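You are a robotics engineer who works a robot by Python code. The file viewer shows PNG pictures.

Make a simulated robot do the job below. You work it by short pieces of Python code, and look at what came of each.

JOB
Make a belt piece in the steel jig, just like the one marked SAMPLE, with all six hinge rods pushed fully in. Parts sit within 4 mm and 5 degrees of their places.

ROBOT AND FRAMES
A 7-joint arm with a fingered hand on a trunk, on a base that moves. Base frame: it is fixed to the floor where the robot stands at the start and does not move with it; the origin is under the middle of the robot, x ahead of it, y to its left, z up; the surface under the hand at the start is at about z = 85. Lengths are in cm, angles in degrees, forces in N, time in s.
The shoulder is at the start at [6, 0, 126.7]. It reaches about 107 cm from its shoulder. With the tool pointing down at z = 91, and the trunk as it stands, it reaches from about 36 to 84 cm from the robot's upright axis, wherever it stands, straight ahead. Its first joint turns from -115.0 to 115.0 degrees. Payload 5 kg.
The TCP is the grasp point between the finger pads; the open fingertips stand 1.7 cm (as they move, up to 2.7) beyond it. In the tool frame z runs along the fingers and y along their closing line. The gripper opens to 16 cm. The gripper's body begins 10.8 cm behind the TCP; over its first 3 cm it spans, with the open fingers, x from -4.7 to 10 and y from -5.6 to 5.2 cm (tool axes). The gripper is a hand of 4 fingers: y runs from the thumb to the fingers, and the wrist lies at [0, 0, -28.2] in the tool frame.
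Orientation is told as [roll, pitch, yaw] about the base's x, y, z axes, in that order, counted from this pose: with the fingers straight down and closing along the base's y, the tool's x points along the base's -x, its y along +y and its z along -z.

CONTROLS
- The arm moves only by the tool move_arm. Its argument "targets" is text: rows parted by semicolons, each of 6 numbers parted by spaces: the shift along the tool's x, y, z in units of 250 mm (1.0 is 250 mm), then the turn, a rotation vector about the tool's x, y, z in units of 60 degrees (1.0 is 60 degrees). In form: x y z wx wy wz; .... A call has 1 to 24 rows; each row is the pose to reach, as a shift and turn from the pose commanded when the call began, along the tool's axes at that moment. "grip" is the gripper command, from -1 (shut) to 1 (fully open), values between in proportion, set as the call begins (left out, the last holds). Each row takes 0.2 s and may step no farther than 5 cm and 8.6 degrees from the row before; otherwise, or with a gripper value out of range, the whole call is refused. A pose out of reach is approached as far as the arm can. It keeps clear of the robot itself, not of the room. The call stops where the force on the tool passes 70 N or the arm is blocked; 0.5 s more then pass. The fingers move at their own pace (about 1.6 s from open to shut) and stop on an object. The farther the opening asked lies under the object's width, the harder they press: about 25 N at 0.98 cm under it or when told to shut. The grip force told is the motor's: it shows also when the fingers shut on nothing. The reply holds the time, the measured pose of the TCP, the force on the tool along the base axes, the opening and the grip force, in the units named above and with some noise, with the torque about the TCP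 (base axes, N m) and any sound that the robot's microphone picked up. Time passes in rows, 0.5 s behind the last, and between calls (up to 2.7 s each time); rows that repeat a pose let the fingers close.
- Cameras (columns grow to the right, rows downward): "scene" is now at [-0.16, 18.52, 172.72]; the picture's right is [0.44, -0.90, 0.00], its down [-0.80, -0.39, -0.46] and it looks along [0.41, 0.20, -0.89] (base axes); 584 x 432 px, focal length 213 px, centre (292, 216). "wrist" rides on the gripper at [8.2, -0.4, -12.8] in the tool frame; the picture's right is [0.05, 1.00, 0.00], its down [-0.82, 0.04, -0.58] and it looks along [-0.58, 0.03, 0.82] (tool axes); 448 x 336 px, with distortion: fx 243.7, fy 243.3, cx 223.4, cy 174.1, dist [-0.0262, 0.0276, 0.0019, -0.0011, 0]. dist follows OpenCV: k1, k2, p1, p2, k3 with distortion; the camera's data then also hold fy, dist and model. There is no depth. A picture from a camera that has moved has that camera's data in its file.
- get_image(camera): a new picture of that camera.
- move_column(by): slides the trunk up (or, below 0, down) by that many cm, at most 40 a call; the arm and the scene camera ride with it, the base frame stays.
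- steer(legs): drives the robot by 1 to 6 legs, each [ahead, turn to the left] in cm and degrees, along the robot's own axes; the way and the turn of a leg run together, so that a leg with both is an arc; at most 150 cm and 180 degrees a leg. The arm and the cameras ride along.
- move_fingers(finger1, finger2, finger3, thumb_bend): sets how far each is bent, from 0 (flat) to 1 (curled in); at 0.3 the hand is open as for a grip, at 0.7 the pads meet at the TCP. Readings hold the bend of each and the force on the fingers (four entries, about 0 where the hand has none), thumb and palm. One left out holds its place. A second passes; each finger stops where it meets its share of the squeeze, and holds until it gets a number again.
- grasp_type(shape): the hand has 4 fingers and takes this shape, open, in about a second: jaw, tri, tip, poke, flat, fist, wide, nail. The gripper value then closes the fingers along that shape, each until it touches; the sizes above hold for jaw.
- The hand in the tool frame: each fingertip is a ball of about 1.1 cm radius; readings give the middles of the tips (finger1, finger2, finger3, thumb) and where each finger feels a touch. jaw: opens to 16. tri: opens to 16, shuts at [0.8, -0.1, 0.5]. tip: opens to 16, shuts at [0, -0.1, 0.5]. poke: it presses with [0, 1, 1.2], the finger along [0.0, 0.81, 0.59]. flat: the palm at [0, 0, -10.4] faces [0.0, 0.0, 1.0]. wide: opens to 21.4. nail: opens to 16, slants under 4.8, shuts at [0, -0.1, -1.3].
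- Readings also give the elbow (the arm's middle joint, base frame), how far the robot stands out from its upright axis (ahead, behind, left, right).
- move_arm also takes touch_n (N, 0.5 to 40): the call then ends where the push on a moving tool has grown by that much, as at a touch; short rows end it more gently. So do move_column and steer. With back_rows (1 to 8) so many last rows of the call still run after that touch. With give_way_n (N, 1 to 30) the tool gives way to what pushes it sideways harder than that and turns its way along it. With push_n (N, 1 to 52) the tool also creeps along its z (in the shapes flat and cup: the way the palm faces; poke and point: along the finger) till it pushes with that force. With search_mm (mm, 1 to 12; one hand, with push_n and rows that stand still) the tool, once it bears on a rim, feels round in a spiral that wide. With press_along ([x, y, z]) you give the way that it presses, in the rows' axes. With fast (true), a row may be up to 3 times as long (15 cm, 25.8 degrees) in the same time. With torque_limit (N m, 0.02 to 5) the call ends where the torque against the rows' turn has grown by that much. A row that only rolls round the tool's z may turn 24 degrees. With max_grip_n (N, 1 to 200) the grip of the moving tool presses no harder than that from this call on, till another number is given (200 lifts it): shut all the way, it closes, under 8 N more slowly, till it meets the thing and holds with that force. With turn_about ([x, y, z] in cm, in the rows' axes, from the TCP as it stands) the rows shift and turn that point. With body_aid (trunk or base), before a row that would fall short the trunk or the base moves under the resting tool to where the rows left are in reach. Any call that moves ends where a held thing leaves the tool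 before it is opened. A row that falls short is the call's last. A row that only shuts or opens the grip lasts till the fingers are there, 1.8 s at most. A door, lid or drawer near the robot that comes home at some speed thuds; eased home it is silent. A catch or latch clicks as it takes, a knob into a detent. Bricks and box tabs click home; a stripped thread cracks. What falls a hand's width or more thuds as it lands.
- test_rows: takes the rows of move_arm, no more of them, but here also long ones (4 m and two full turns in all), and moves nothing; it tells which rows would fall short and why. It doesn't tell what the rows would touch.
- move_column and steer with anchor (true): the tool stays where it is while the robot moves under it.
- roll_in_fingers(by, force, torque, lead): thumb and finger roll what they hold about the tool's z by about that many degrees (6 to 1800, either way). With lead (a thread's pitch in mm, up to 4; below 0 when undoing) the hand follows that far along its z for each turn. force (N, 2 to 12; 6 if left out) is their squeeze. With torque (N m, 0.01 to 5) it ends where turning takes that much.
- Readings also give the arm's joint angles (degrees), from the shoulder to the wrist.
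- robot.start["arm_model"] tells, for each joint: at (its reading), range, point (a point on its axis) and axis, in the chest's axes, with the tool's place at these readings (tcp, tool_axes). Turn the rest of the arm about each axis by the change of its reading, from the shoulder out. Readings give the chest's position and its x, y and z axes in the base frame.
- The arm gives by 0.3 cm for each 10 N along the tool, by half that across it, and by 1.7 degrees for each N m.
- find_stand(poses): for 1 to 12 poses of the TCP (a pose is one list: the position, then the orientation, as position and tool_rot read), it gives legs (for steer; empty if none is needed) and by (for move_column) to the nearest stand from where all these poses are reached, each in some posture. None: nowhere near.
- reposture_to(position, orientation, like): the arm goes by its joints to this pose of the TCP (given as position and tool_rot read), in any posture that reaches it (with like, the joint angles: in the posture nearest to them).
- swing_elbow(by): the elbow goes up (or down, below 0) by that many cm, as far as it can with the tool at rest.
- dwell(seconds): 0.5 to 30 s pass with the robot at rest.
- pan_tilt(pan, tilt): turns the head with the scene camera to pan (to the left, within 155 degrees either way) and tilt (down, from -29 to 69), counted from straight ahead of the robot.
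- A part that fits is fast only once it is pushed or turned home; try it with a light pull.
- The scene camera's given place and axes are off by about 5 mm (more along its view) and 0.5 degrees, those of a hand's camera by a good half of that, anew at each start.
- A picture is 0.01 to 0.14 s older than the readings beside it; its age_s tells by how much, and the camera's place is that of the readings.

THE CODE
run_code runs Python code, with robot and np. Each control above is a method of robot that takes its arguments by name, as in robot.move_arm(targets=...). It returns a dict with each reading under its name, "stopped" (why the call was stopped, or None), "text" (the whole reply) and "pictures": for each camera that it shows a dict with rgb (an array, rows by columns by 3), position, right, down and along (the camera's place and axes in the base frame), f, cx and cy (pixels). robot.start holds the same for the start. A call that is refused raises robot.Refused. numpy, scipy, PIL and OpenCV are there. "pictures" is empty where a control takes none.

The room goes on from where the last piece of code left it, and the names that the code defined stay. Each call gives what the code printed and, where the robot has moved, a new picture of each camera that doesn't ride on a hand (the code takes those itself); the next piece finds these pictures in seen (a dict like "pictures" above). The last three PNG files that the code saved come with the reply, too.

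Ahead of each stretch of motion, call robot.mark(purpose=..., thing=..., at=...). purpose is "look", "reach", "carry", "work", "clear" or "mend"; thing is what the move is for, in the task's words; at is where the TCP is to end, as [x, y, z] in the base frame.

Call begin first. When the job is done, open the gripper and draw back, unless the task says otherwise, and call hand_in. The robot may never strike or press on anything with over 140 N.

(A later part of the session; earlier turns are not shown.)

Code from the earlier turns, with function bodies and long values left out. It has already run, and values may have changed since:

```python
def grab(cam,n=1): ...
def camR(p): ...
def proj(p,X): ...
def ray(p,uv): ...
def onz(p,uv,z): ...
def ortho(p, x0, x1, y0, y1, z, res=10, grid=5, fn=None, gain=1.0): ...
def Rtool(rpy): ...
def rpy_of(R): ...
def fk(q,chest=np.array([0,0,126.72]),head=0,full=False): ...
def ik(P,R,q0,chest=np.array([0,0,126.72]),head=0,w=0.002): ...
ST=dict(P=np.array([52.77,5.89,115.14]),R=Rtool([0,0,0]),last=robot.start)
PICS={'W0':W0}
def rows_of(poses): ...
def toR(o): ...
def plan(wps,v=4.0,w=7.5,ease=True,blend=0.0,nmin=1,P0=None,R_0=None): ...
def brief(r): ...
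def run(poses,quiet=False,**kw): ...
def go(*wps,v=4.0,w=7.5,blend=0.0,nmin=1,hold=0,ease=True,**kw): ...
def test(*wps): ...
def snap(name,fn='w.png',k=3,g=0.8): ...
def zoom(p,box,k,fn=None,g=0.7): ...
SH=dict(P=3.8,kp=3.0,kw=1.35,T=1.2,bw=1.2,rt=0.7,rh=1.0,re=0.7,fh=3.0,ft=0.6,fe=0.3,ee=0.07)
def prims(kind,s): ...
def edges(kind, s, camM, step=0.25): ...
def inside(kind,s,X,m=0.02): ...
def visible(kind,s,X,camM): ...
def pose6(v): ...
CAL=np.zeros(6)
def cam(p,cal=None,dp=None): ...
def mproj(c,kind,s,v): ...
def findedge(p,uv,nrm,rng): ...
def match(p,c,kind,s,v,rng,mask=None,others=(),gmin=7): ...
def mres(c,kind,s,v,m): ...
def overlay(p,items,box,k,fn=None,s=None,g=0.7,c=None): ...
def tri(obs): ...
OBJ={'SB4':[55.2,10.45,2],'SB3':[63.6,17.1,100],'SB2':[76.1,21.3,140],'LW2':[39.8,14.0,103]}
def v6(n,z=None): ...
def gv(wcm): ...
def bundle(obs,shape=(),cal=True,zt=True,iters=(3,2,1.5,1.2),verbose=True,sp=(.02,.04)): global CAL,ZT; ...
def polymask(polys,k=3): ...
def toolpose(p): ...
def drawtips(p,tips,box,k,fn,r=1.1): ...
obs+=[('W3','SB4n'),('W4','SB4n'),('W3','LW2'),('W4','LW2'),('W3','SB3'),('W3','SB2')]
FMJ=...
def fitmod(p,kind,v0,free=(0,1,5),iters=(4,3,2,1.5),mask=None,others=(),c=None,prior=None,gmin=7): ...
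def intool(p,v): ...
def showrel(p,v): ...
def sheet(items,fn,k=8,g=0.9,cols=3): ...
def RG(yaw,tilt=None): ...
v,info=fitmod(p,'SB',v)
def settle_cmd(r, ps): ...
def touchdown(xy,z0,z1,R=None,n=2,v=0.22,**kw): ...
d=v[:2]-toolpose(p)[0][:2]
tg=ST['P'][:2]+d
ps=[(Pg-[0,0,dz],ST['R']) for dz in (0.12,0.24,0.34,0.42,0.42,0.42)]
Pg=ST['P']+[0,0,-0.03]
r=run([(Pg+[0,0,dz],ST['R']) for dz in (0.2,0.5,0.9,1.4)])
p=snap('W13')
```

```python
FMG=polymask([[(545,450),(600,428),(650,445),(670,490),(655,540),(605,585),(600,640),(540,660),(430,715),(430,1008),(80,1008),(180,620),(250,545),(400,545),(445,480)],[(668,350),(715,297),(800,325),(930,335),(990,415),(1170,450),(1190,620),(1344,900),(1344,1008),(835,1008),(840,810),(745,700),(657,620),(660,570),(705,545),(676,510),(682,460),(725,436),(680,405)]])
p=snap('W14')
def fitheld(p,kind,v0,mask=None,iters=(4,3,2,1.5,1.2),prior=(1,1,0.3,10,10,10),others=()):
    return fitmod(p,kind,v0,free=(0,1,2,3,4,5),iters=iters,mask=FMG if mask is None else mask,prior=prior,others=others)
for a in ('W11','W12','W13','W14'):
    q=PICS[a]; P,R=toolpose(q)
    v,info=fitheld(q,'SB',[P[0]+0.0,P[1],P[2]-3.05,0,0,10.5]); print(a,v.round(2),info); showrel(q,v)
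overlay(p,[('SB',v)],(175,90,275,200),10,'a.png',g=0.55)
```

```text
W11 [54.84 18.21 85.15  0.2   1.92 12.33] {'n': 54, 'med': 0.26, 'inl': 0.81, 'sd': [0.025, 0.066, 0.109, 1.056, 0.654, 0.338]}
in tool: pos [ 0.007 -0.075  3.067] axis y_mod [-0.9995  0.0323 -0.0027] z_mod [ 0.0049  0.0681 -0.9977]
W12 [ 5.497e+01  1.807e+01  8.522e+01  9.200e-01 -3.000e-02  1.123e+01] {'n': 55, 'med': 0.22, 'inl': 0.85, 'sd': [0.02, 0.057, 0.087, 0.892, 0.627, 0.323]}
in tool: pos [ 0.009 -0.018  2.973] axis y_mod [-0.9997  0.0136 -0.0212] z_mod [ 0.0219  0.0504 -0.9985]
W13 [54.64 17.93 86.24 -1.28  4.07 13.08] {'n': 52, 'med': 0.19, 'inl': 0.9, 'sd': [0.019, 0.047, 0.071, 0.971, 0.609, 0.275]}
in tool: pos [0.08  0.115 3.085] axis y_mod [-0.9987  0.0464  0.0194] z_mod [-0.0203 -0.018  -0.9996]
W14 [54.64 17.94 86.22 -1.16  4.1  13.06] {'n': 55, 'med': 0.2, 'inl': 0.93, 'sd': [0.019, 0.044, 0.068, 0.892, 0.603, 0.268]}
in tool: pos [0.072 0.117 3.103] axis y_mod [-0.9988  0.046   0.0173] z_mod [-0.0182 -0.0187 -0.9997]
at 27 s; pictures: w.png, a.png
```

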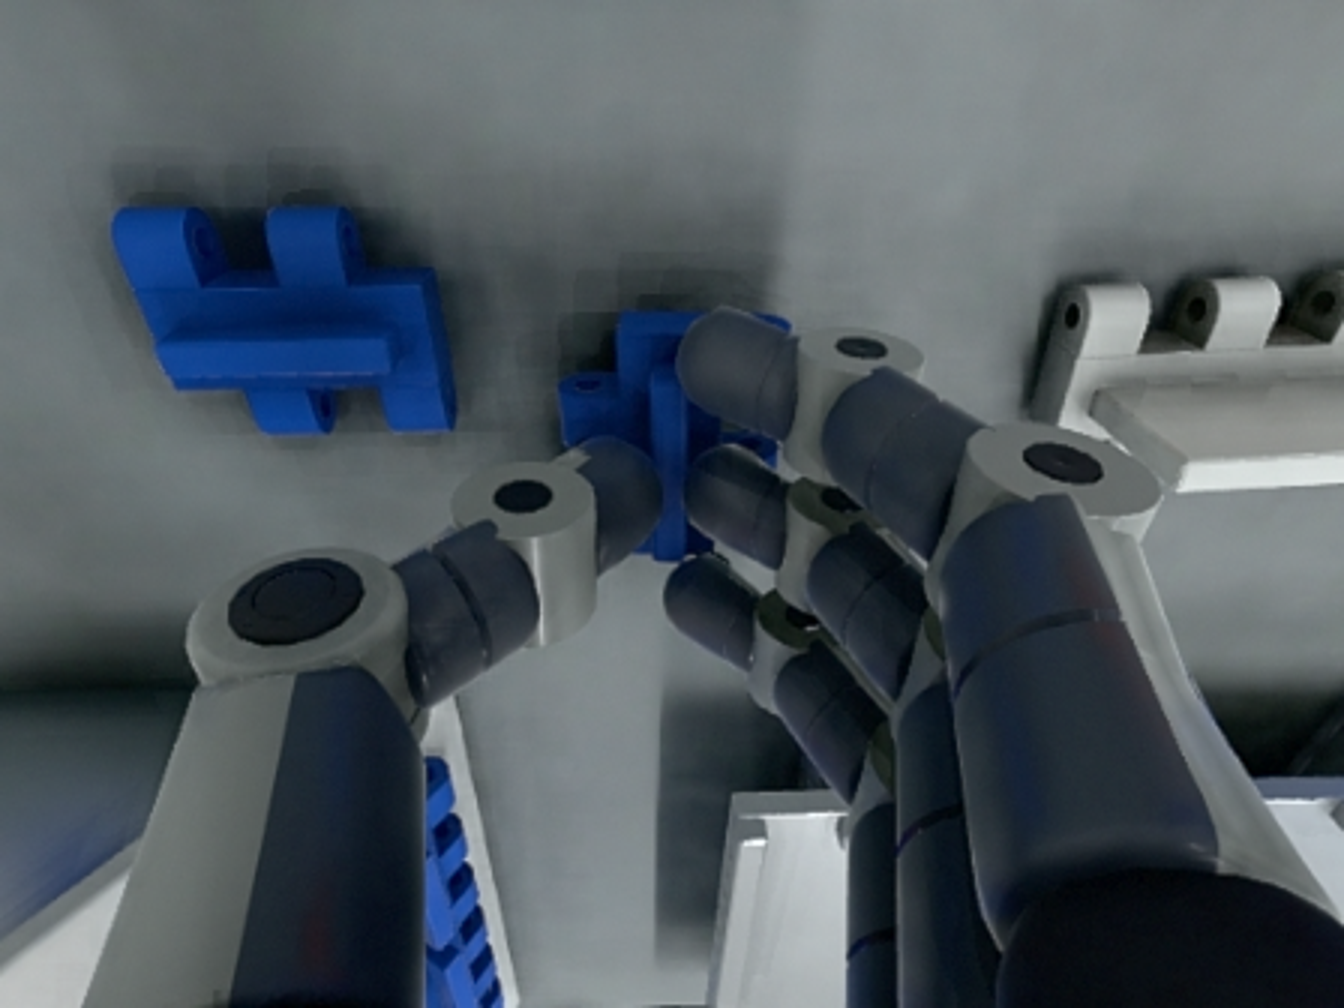

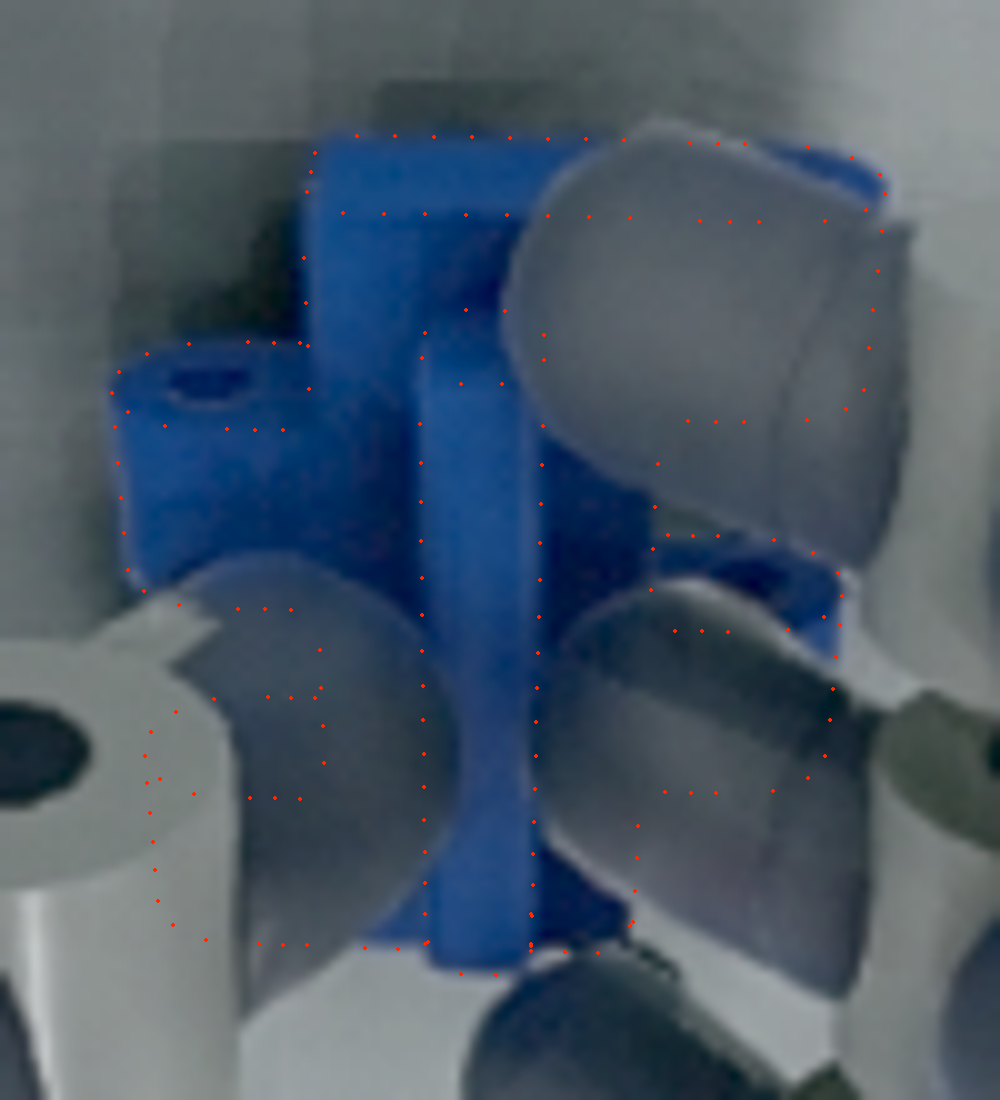

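```python
P0=ST['P']
r=go(((P0[0],P0[1],92.5),RG(100,-2)),((53.2,20.5,95.3),RG(99,0)),((46.2,30.0,95.3),RG(98.9,0.5)),v=1.3,blend=1.3); print(r['fingertips'])
p=snap('W15'); print(toolpose(p)[0])
```

```text
t=28.0 pos [55.11, 18.23, 89.44] rot [2.8, 0.2, 100.4] F [0.1, -0.4, -0.6] w 0.41 gf 6.2 ff [0.1, 0.1, 0.1, 0.1, 0.1, 0.1] q [-1.7, 50.4, 23.6, 103.3, -42.3, 42.0, -156.9] chest [0.08, -0.0, 126.74] STOP:stopped in row 2: the held thing left the tool; the commanded pose is now the measured one
  > joints allow a turn about the tool's z of: [360.0, -20.0]
  > stopped in row 2: the held thing left the tool; the commanded pose is now the measured one
[[2.99, 1.08, 0.58], [-0.04, 1.26, 0.43], [-2.97, 1.03, 0.54], [0.05, -1.14, 0.37]]
[54.9791388  18.21092989 89.45064172]
at 28 s; pictures: scene, w.png
```

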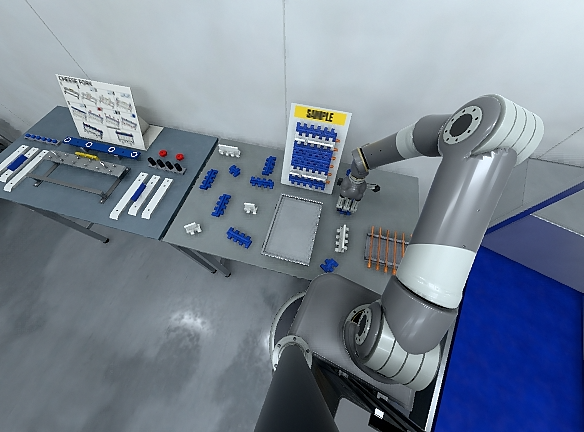

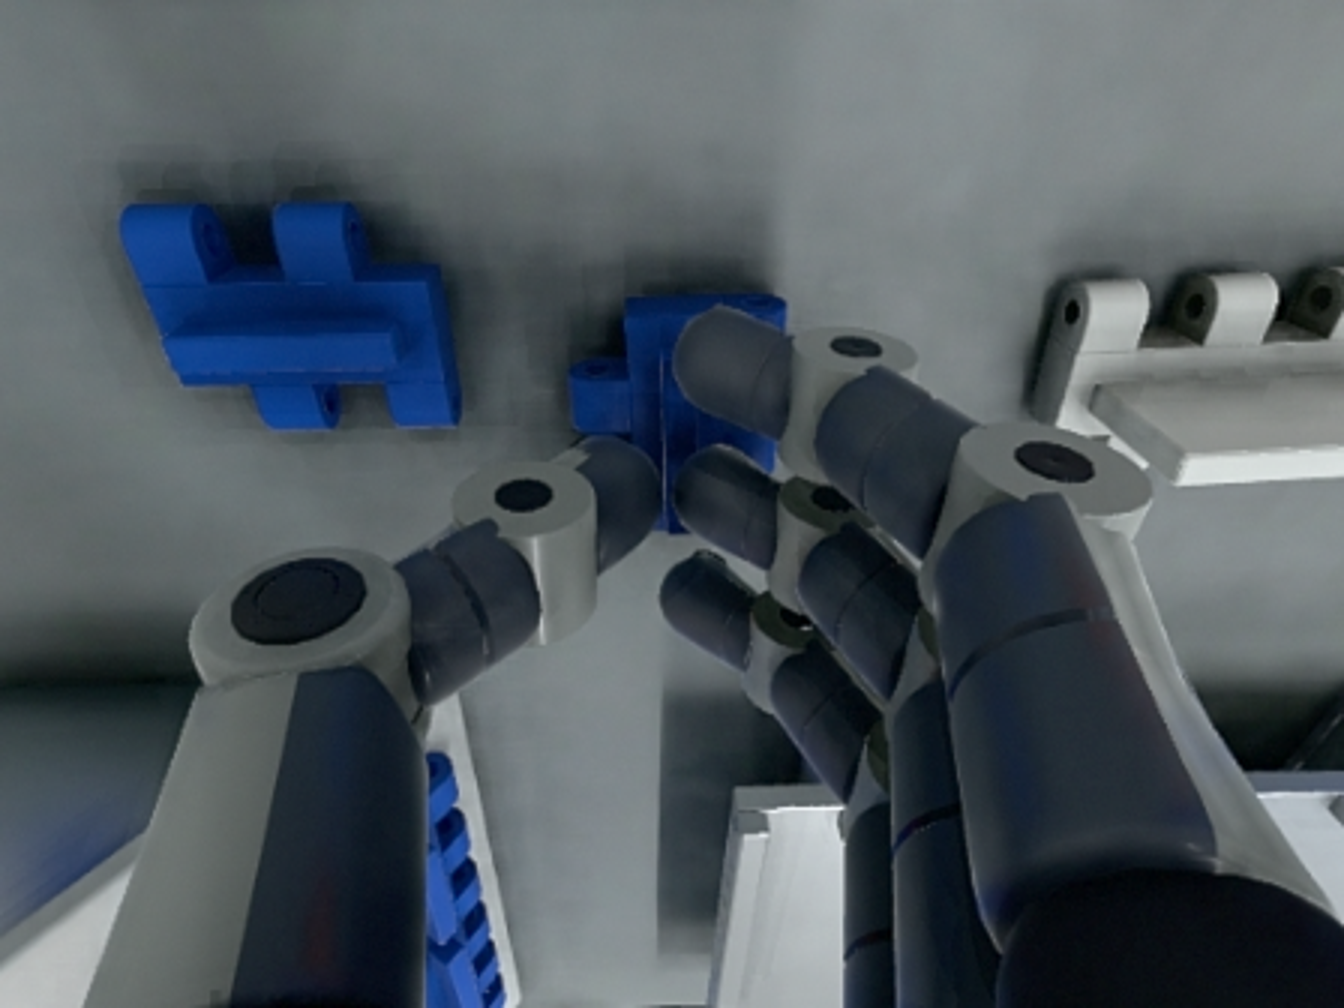

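```python
for a in ('W5','W6','W9'): PICS[a]['mask']=FMJ
for a in ('W10','W11','W12','W13','W15'): PICS[a]['mask']=FMG
obs=[o for o in obs]+[('W5','SB4n'),('W5','SB3'),('W5','LW2'),('W6','SB3'),('W6','LW2'),('W9','SB3'),('W9','LW2'),('W11','SB3'),('W11','LW2'),('W13','SB3'),('W13','LW2'),('W15','SB3'),('W15','LW2')]
ZT=85.08; CAL=CAL+np.array([0,0.075,0.105,0,0,0])
bundle(obs,shape=('P','kp','kw','T','bw','rt','rh','re','fh','ft','fe','ee'),zt=False,iters=(2,1.5,1.2),sp=(.06,.06))
p=PICS['W15']; v,info=fitmod(p,'SB',[54.8,18.1,ZT,0,0,13],iters=(5,4,3,2)); print(v.round(2),info)
overlay(p,[('SB',v)],(175,85,275,195),10,'a.png',g=0.55)
```

```text
ZT 85.08 +- 0.001 CAL [ 0.315 -0.392 -0.36  -0.265 -0.105 -0.042] [0.056 0.051 0.059 0.053 0.128 0.178]
{'P': 3.773, 'kp': 2.999, 'kw': 1.382, 'T': 1.365, 'bw': 1.151, 'rt': 0.781, 'rh': 1.063, 're': 0.686, 'fh': 3.566, 'ft': 0.754, 'fe': 0.699, 'ee': 0.043}
{'LW2': [39.8, 13.5, 105.45], 'SB2': [76.06, 21.53, 144.55], 'SB3': [63.36, 17.38, 103.24], 'SB4': [55.02, 10.54, 6.44], 'SB4n': [55.04, 18.19, 3.52]}
[('W0', 'SB4', 164, 0.2), ('W0', 'SB3', 174, 0.11), ('W0', 'SB2', 173, 0.09), ('W1', 'SB4', 162, 0.09), ('W1', 'SB3', 172, 0.09), ('W1', 'SB2', 166, 0.1), ('W1', 'LW2', 252, 0.11), ('W2', 'SB4', 165, 0.1), ('W2', 'SB2', 81, 0.14), ('W2', 'LW2', 97, 0.11), ('W3', 'SB4n', 141, 0.13), ('W4', 'SB4n', 160, 0.13), ('W3', 'LW2', 42, 0.1), ('W4', 'LW2', 20, 0.09), ('W3', 'SB3', 24, 0.1), ('W3', 'SB2', 31, 0.1), ('W5', 'SB4n', 97, 0.1), ('W5', 'SB3', 168, 0.09), ('W5', 'LW2', 121, 0.1), ('W6', 'SB3', 154, 0.12), ('W6', 'LW2', 89, 0.11), ('W9', 'SB3', 169, 0.09), ('W9', 'LW2', 129, 0.12), ('W11', 'SB3', 151, 0.09), ('W11', 'LW2', 92, 0.12), ('W13', 'SB3', 168, 0.09), ('W13', 'LW2', 97, 0.1), ('W15', 'SB3', 171, 0.09), ('W15', 'LW2', 106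, 0.11)]
{'W0': [-0.02, -0.0, 0.04, 0.02, -0.03, -0.02], 'W1': [0.1, 0.02, -0.04, -0.02, 0.04, -0.03], 'W11': [0.03, -0.04, -0.03, 0.02, 0.01, -0.02], 'W13': [-0.09, 0.01, 0.06, -0.0, -0.04, -0.04], 'W15': [-0.06, -0.03, -0.02, 0.02, -0.01, 0.03], 'W2': [0.02, -0.04, 0.01, 0.01, 0.01, -0.02], 'W3': [-0.1, 0.03, -0.04, -0.04, -0.08, 0.01], 'W4': [-0.01, -0.03, -0.01, -0.01, 0.03, 0.03], 'W5': [0.01, 0.02, 0.01, 0.02, 0.02, 0.01], 'W6': [0.12, 0.04, -0.0, -0.01, 0.03, 0.01], 'W9': [0.02, -0.0, 0.0, -0.01, 0.01, 0.04]}
[54.57 18.08 85.08  0.    0.   14.28] {'n': 72, 'med': 0.25, 'inl': 0.89, 'sd': [0.011, 0.01, 0.297]}
at 28 s; pictures: a.png
```

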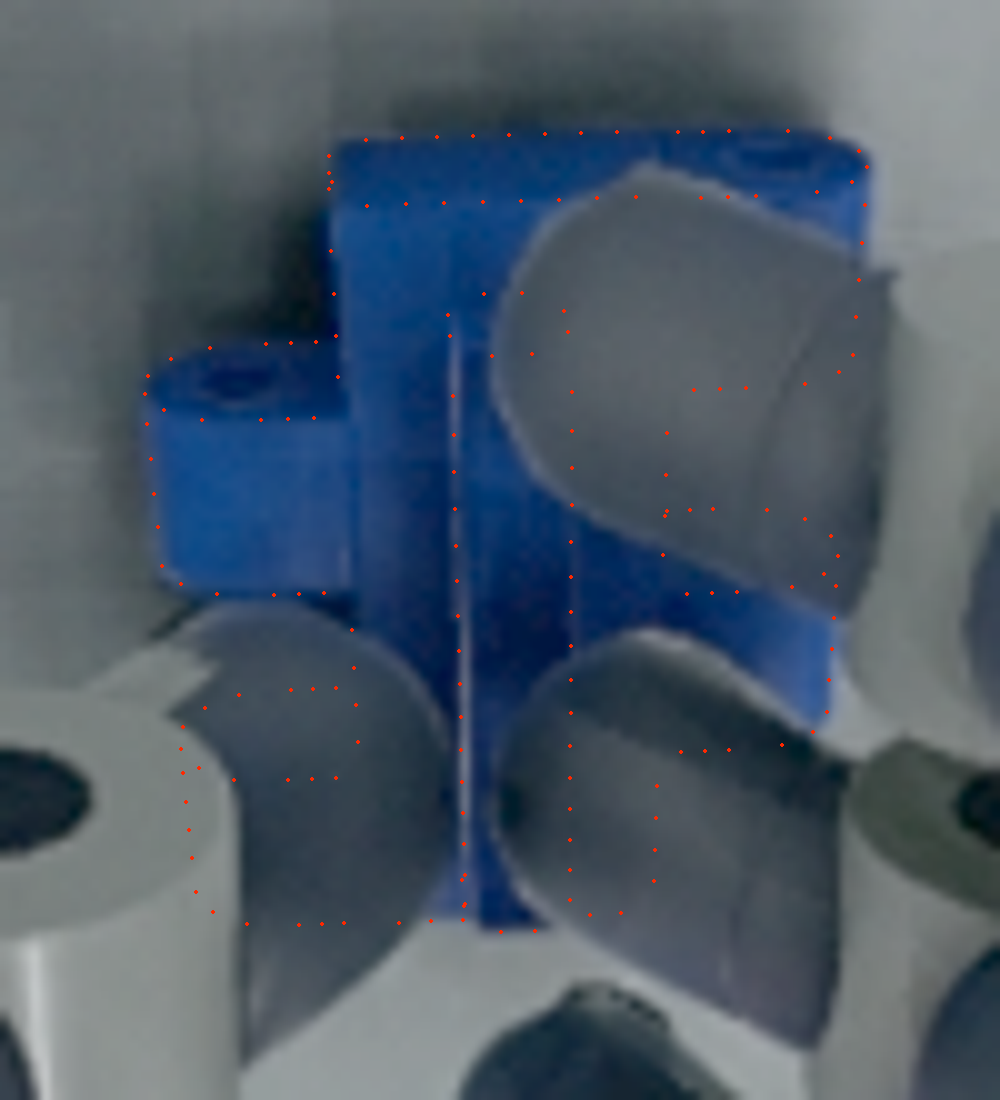

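```python
ST['P']=np.array([55.05,18.25,89.45]); ST['R']=RG(100.4,-2.8)
robot.mark(purpose='mend',thing='short blue module',at=[54.57,18.08,88.05])
r=go(((54.8,18.15,90.6),RG(80,-2)),((54.6,18.1,90.3),RG(14.3,-0.8)),grip=gv(5.8),hold=1); print(r['fingertips'])
p=snap('W16'); print(toolpose(p)[0])
```

```text
t=31.0 pos [54.76, 18.11, 90.38] rot [0.3, 0.3, 14.6] F [0.0, 0.0, -0.1] w 5.74 gf 0.1 ff [0.0, 0.0, 0.0, 0.1, 0.0, 0.1] q [-14.6, 45.0, 6.9, 107.2, -17.7, 33.1, -85.4] chest [0.08, -0.03, 126.74] 
  > joints allow a turn about the tool's z of: [330.0, -110.0]
[[2.97, 4.0, 0.64], [0.05, 3.92, 0.6], [-3.03, 3.93, 0.6], [-0.01, -4.25, 0.39]]
[54.60357939 18.09999652 90.41013593]
at 31 s; pictures: scene, w.png
```

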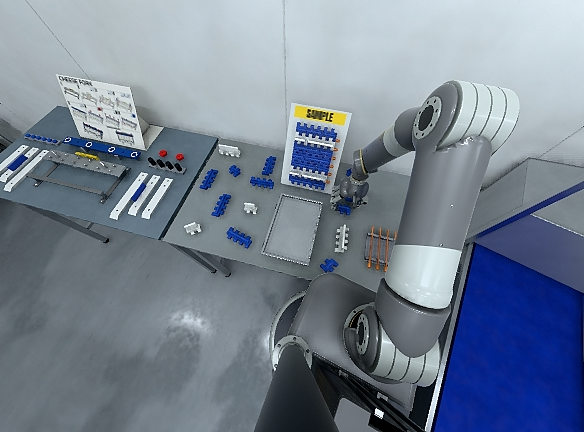

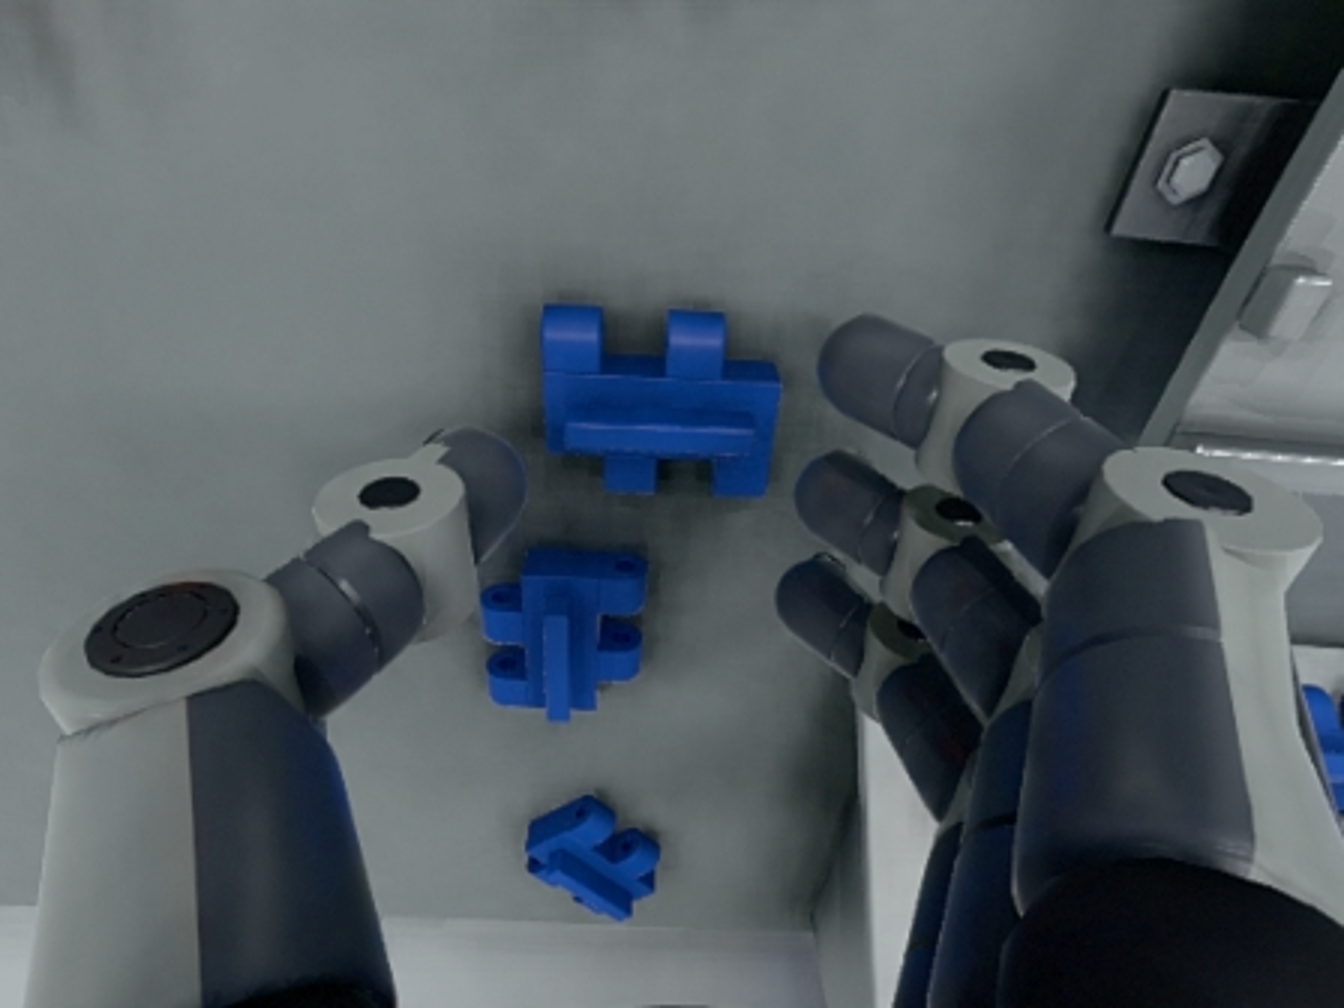

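```python
FME=polymask([[(410,435),(470,418),(535,460),(535,520),(485,570),(475,630),(430,655),(335,725),(410,1008),(15,1008),(30,660),(130,570),(260,565),(305,480)],[(810,350),(855,303),(950,332),(1080,350),(1140,440),(1330,490),(1300,650),(1344,830),(1344,1008),(880,1008),(920,820),(845,700),(768,620),(770,570),(815,545),(786,510),(792,462),(850,438),(815,405)]])
p=PICS['W16']; p['mask']=FME
OBJ['SB4c']=[54.57,18.08,14.3]
obs+=[('W15','SB4c'),('W16','SB4c'),('W16','SB3'),('W16','SB2')]
bundle(obs,shape=('P','kp','kw','T','bw','rt','rh','re','fh','ft','fe','ee'),zt=False,iters=(3,2,1.5,1.2),sp=(.06,.06),verbose=False)
print(CAL.round(3),{k:round(float(v),3) for k,v in SH.items()},PICS['W16']['dp'].round(2),OBJ['SB4c'])
v,info=fitmod(p,'SB',v6('SB4c'),free=(0,1,2,5)); print(v.round(2),info); showrel(p,v)
overlay(p,[('SB',v)],(165,85,275,180),10,'a.png',g=0.55)
Pt=toolpose(p)[0]; d=v[:3]-Pt
tg=ST['P']+d+[0,0,2.97]; print(tg)
r=go((tg,RG(v[5]-0.1,-1.2)),v=0.7,hold=0); print(r['fingertips'])
r=run([(ST['P'],ST['R'])]*3,grip=gv(4.2),max_grip_n=12); print(r['fingertips'])
p=snap('W17'); print(toolpose(p)[0])
```

```text
[ 0.336 -0.418 -0.351 -0.269 -0.124 -0.046] {'P': 3.774, 'kp': 2.996, 'kw': 1.38, 'T': 1.364, 'bw': 1.15, 'rt': 0.777, 'rh': 1.065, 're': 0.686, 'fh': 3.573, 'ft': 0.739, 'fe': 0.695, 'ee': 0.044} [ 0.02 -0.04  0.06  0.03  0.01 -0.  ] [54.62458989036137, 18.027947935087678, 14.342746629224823]
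[54.64 18.01 85.15  0.    0.   14.34] {'n': 149, 'med': 0.18, 'inl': 0.85, 'sd': [0.018, 0.007, 0.036, 0.146]}
in tool: pos [-0.019 -0.136  5.256] axis y_mod [-0.0032  1.      0.008 ] z_mod [ 0.0019  0.008  -1.    ]
[54.63263737 18.01102738 88.01308923]
t=32.2 pos [54.71, 18.06, 88.13] rot [0.9, 0.3, 14.3] F [-0.1, -0.2, 0.5] w 5.74 gf 0.0 ff [0.0, 0.1, 0.1, 0.0, 0.0, 0.1] q [-15.1, 47.6, 5.6, 106.4, -15.0, 30.8, -86.6] chest [0.03, -0.07, 126.65] 
  > joints allow a turn about the tool's z of: [330.0, -120.0]
[[2.97, 4.0, 0.64], [0.05, 3.92, 0.6], [-3.03, 3.93, 0.6], [-0.01, -4.25, 0.39]]
t=33.7 pos [54.68, 18.06, 88.14] rot [0.9, 0.3, 14.3] F [-0.4, -0.1, 0.4] w 4.14 gf 1.8 ff [0.1, 2.3, 0.1, 0.0, 2.2, 0.0] q [-15.1, 47.6, 5.7, 106.4, -15.1, 30.8, -86.6] chest [0.02, -0.06, 126.65] 
  > mean force: [0.09, 0.06, 0.09]
  > touch: [-, [-0.02, 2.56, 0.67], -, [-0.02, -2.24, 0.58]]
  > joints allow a turn about the tool's z of: [330.0, -120.0]
[[2.95, 2.91, 0.54], [-0.06, 3.3, 0.66], [-2.92, 2.97, 0.64], [-0.02, -3.24, 0.38]]
[54.62851881 18.13137155 88.13010008]
at 34 s; pictures: scene, a.png, w.png
```

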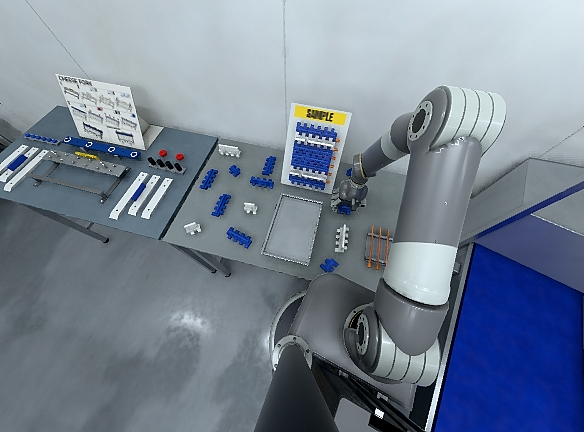

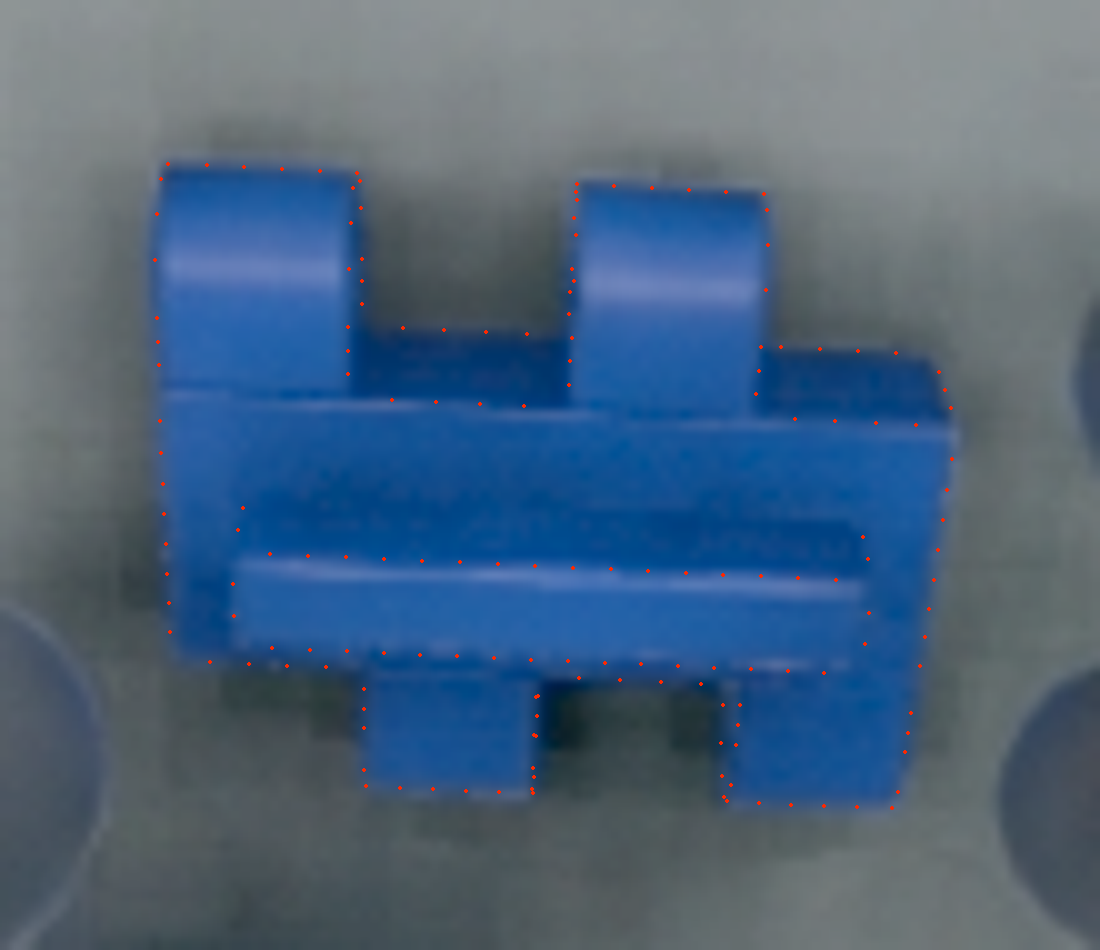

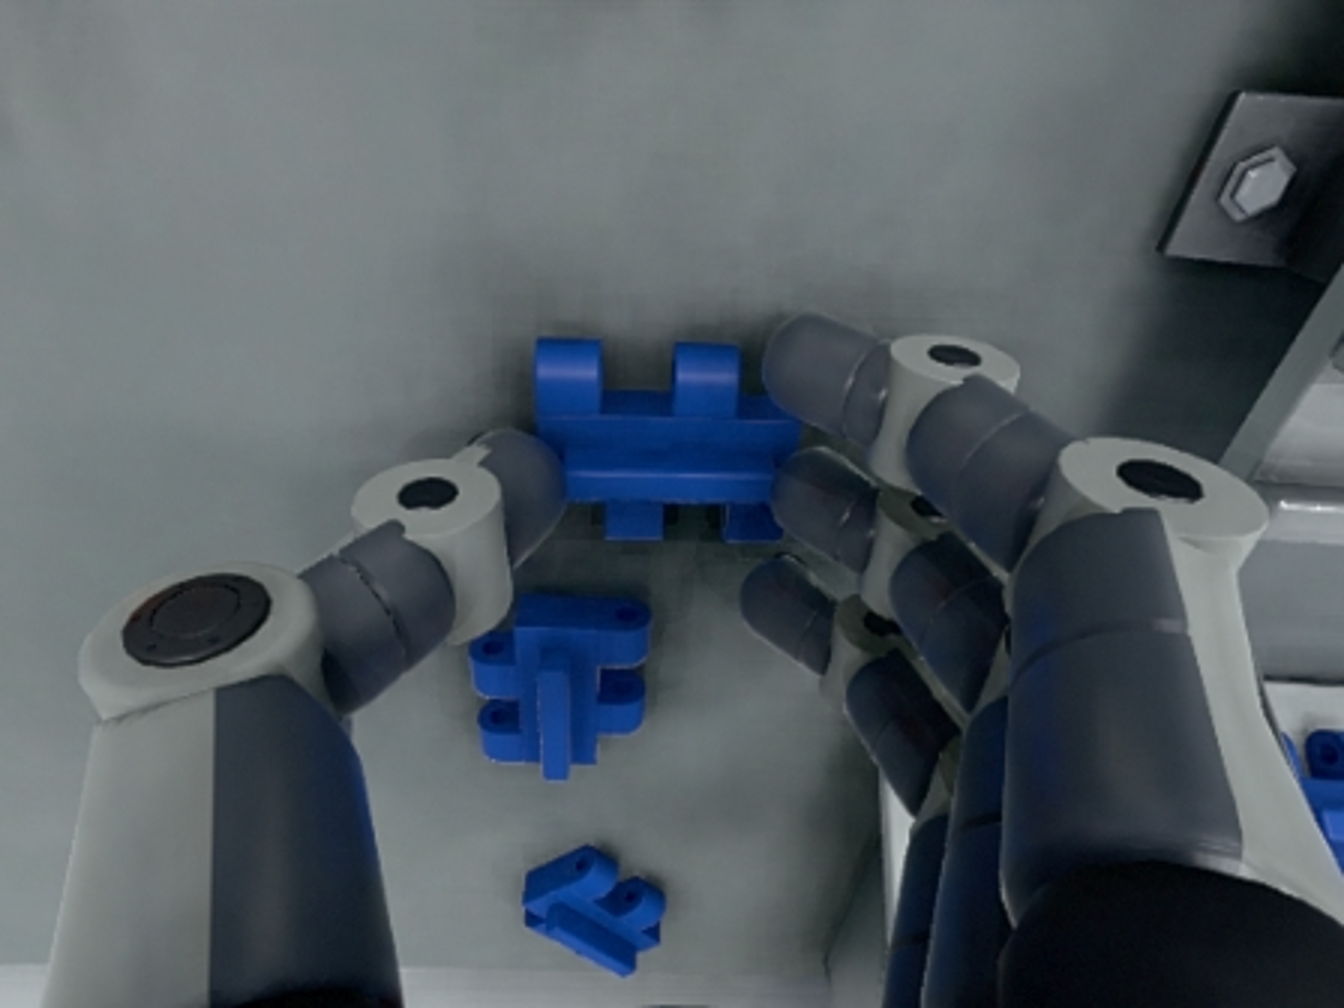

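```python
robot.mark(purpose='carry',thing='short blue module to row 7 of the jig',at=[46.4,30.6,93.1])
P0=ST['P']
r=go(((P0[0],P0[1],92.5),None),((53.2,20.5,95.6),None),((46.3,30.3,95.6),RG(11.5,-1.2)),v=1.6,blend=1.3); print(r['fingertips'])
p=snap('W18'); print(toolpose(p)[0])
```

```text
t=37.1 pos [46.27, 30.33, 95.57] rot [1.1, 0.3, 11.7] F [0.1, 0.1, -1.5] w 4.1 gf 0.2 ff [0.1, 1.2, 0.0, 0.0, 1.2, 0.0] q [-30.8, 37.1, 6.8, 111.6, -15.2, 36.5, -69.8] chest [0.02, -0.05, 126.65] 
  > touch: [-, [-0.03, 2.35, 0.76], -, [-0.02, -2.25, 0.71]]
  > joints allow a turn about the tool's z of: [330.0, -130.0]
[[3.0, 3.0, 0.6], [-0.02, 3.46, 0.68], [-3.05, 3.21, 0.65], [0.01, -3.37, 0.5]]
[46.12666344 30.51954436 95.6443588 ]
at 37 s; pictures: scene, w.png
```

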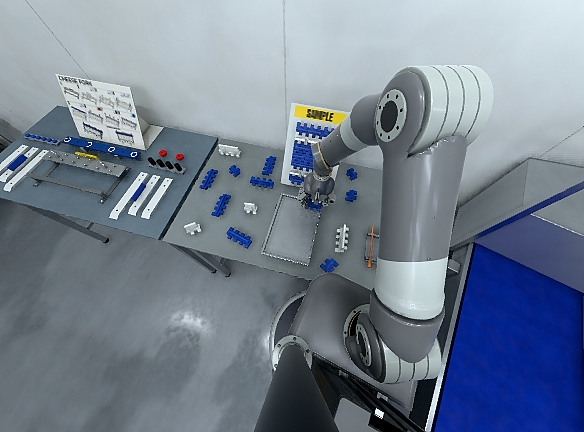

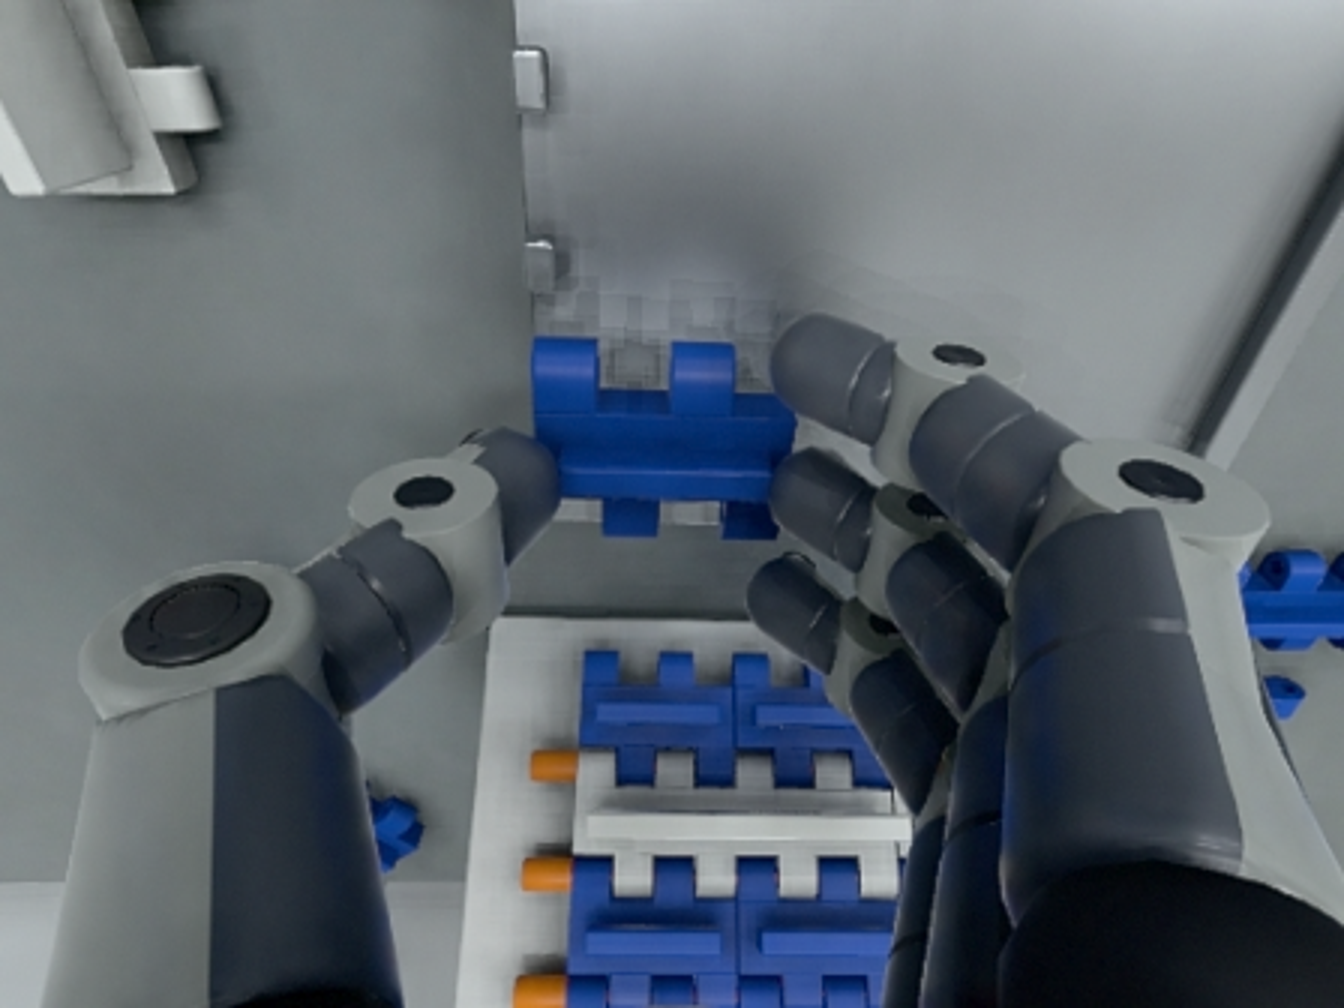

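```python
sheet([('W18',(150,0,230,110)),('W18',(368,40,448,170)),('W16',(368,50,448,170)),('W18',(175,130,275,200))],'a.png',k=7,cols=2,g=1.0)
sheet([('W5',(245,235,305,295)),('W5',(388,235,448,295)),('W9',(230,240,290,300)),('W9',(388,220,448,280)),('W6',(245,255,305,315)),('W17',(388,110,448,190))],'b.png',k=8,cols=3,g=1.0)
```

```text
at 37 s; pictures: a.png, b.png
```

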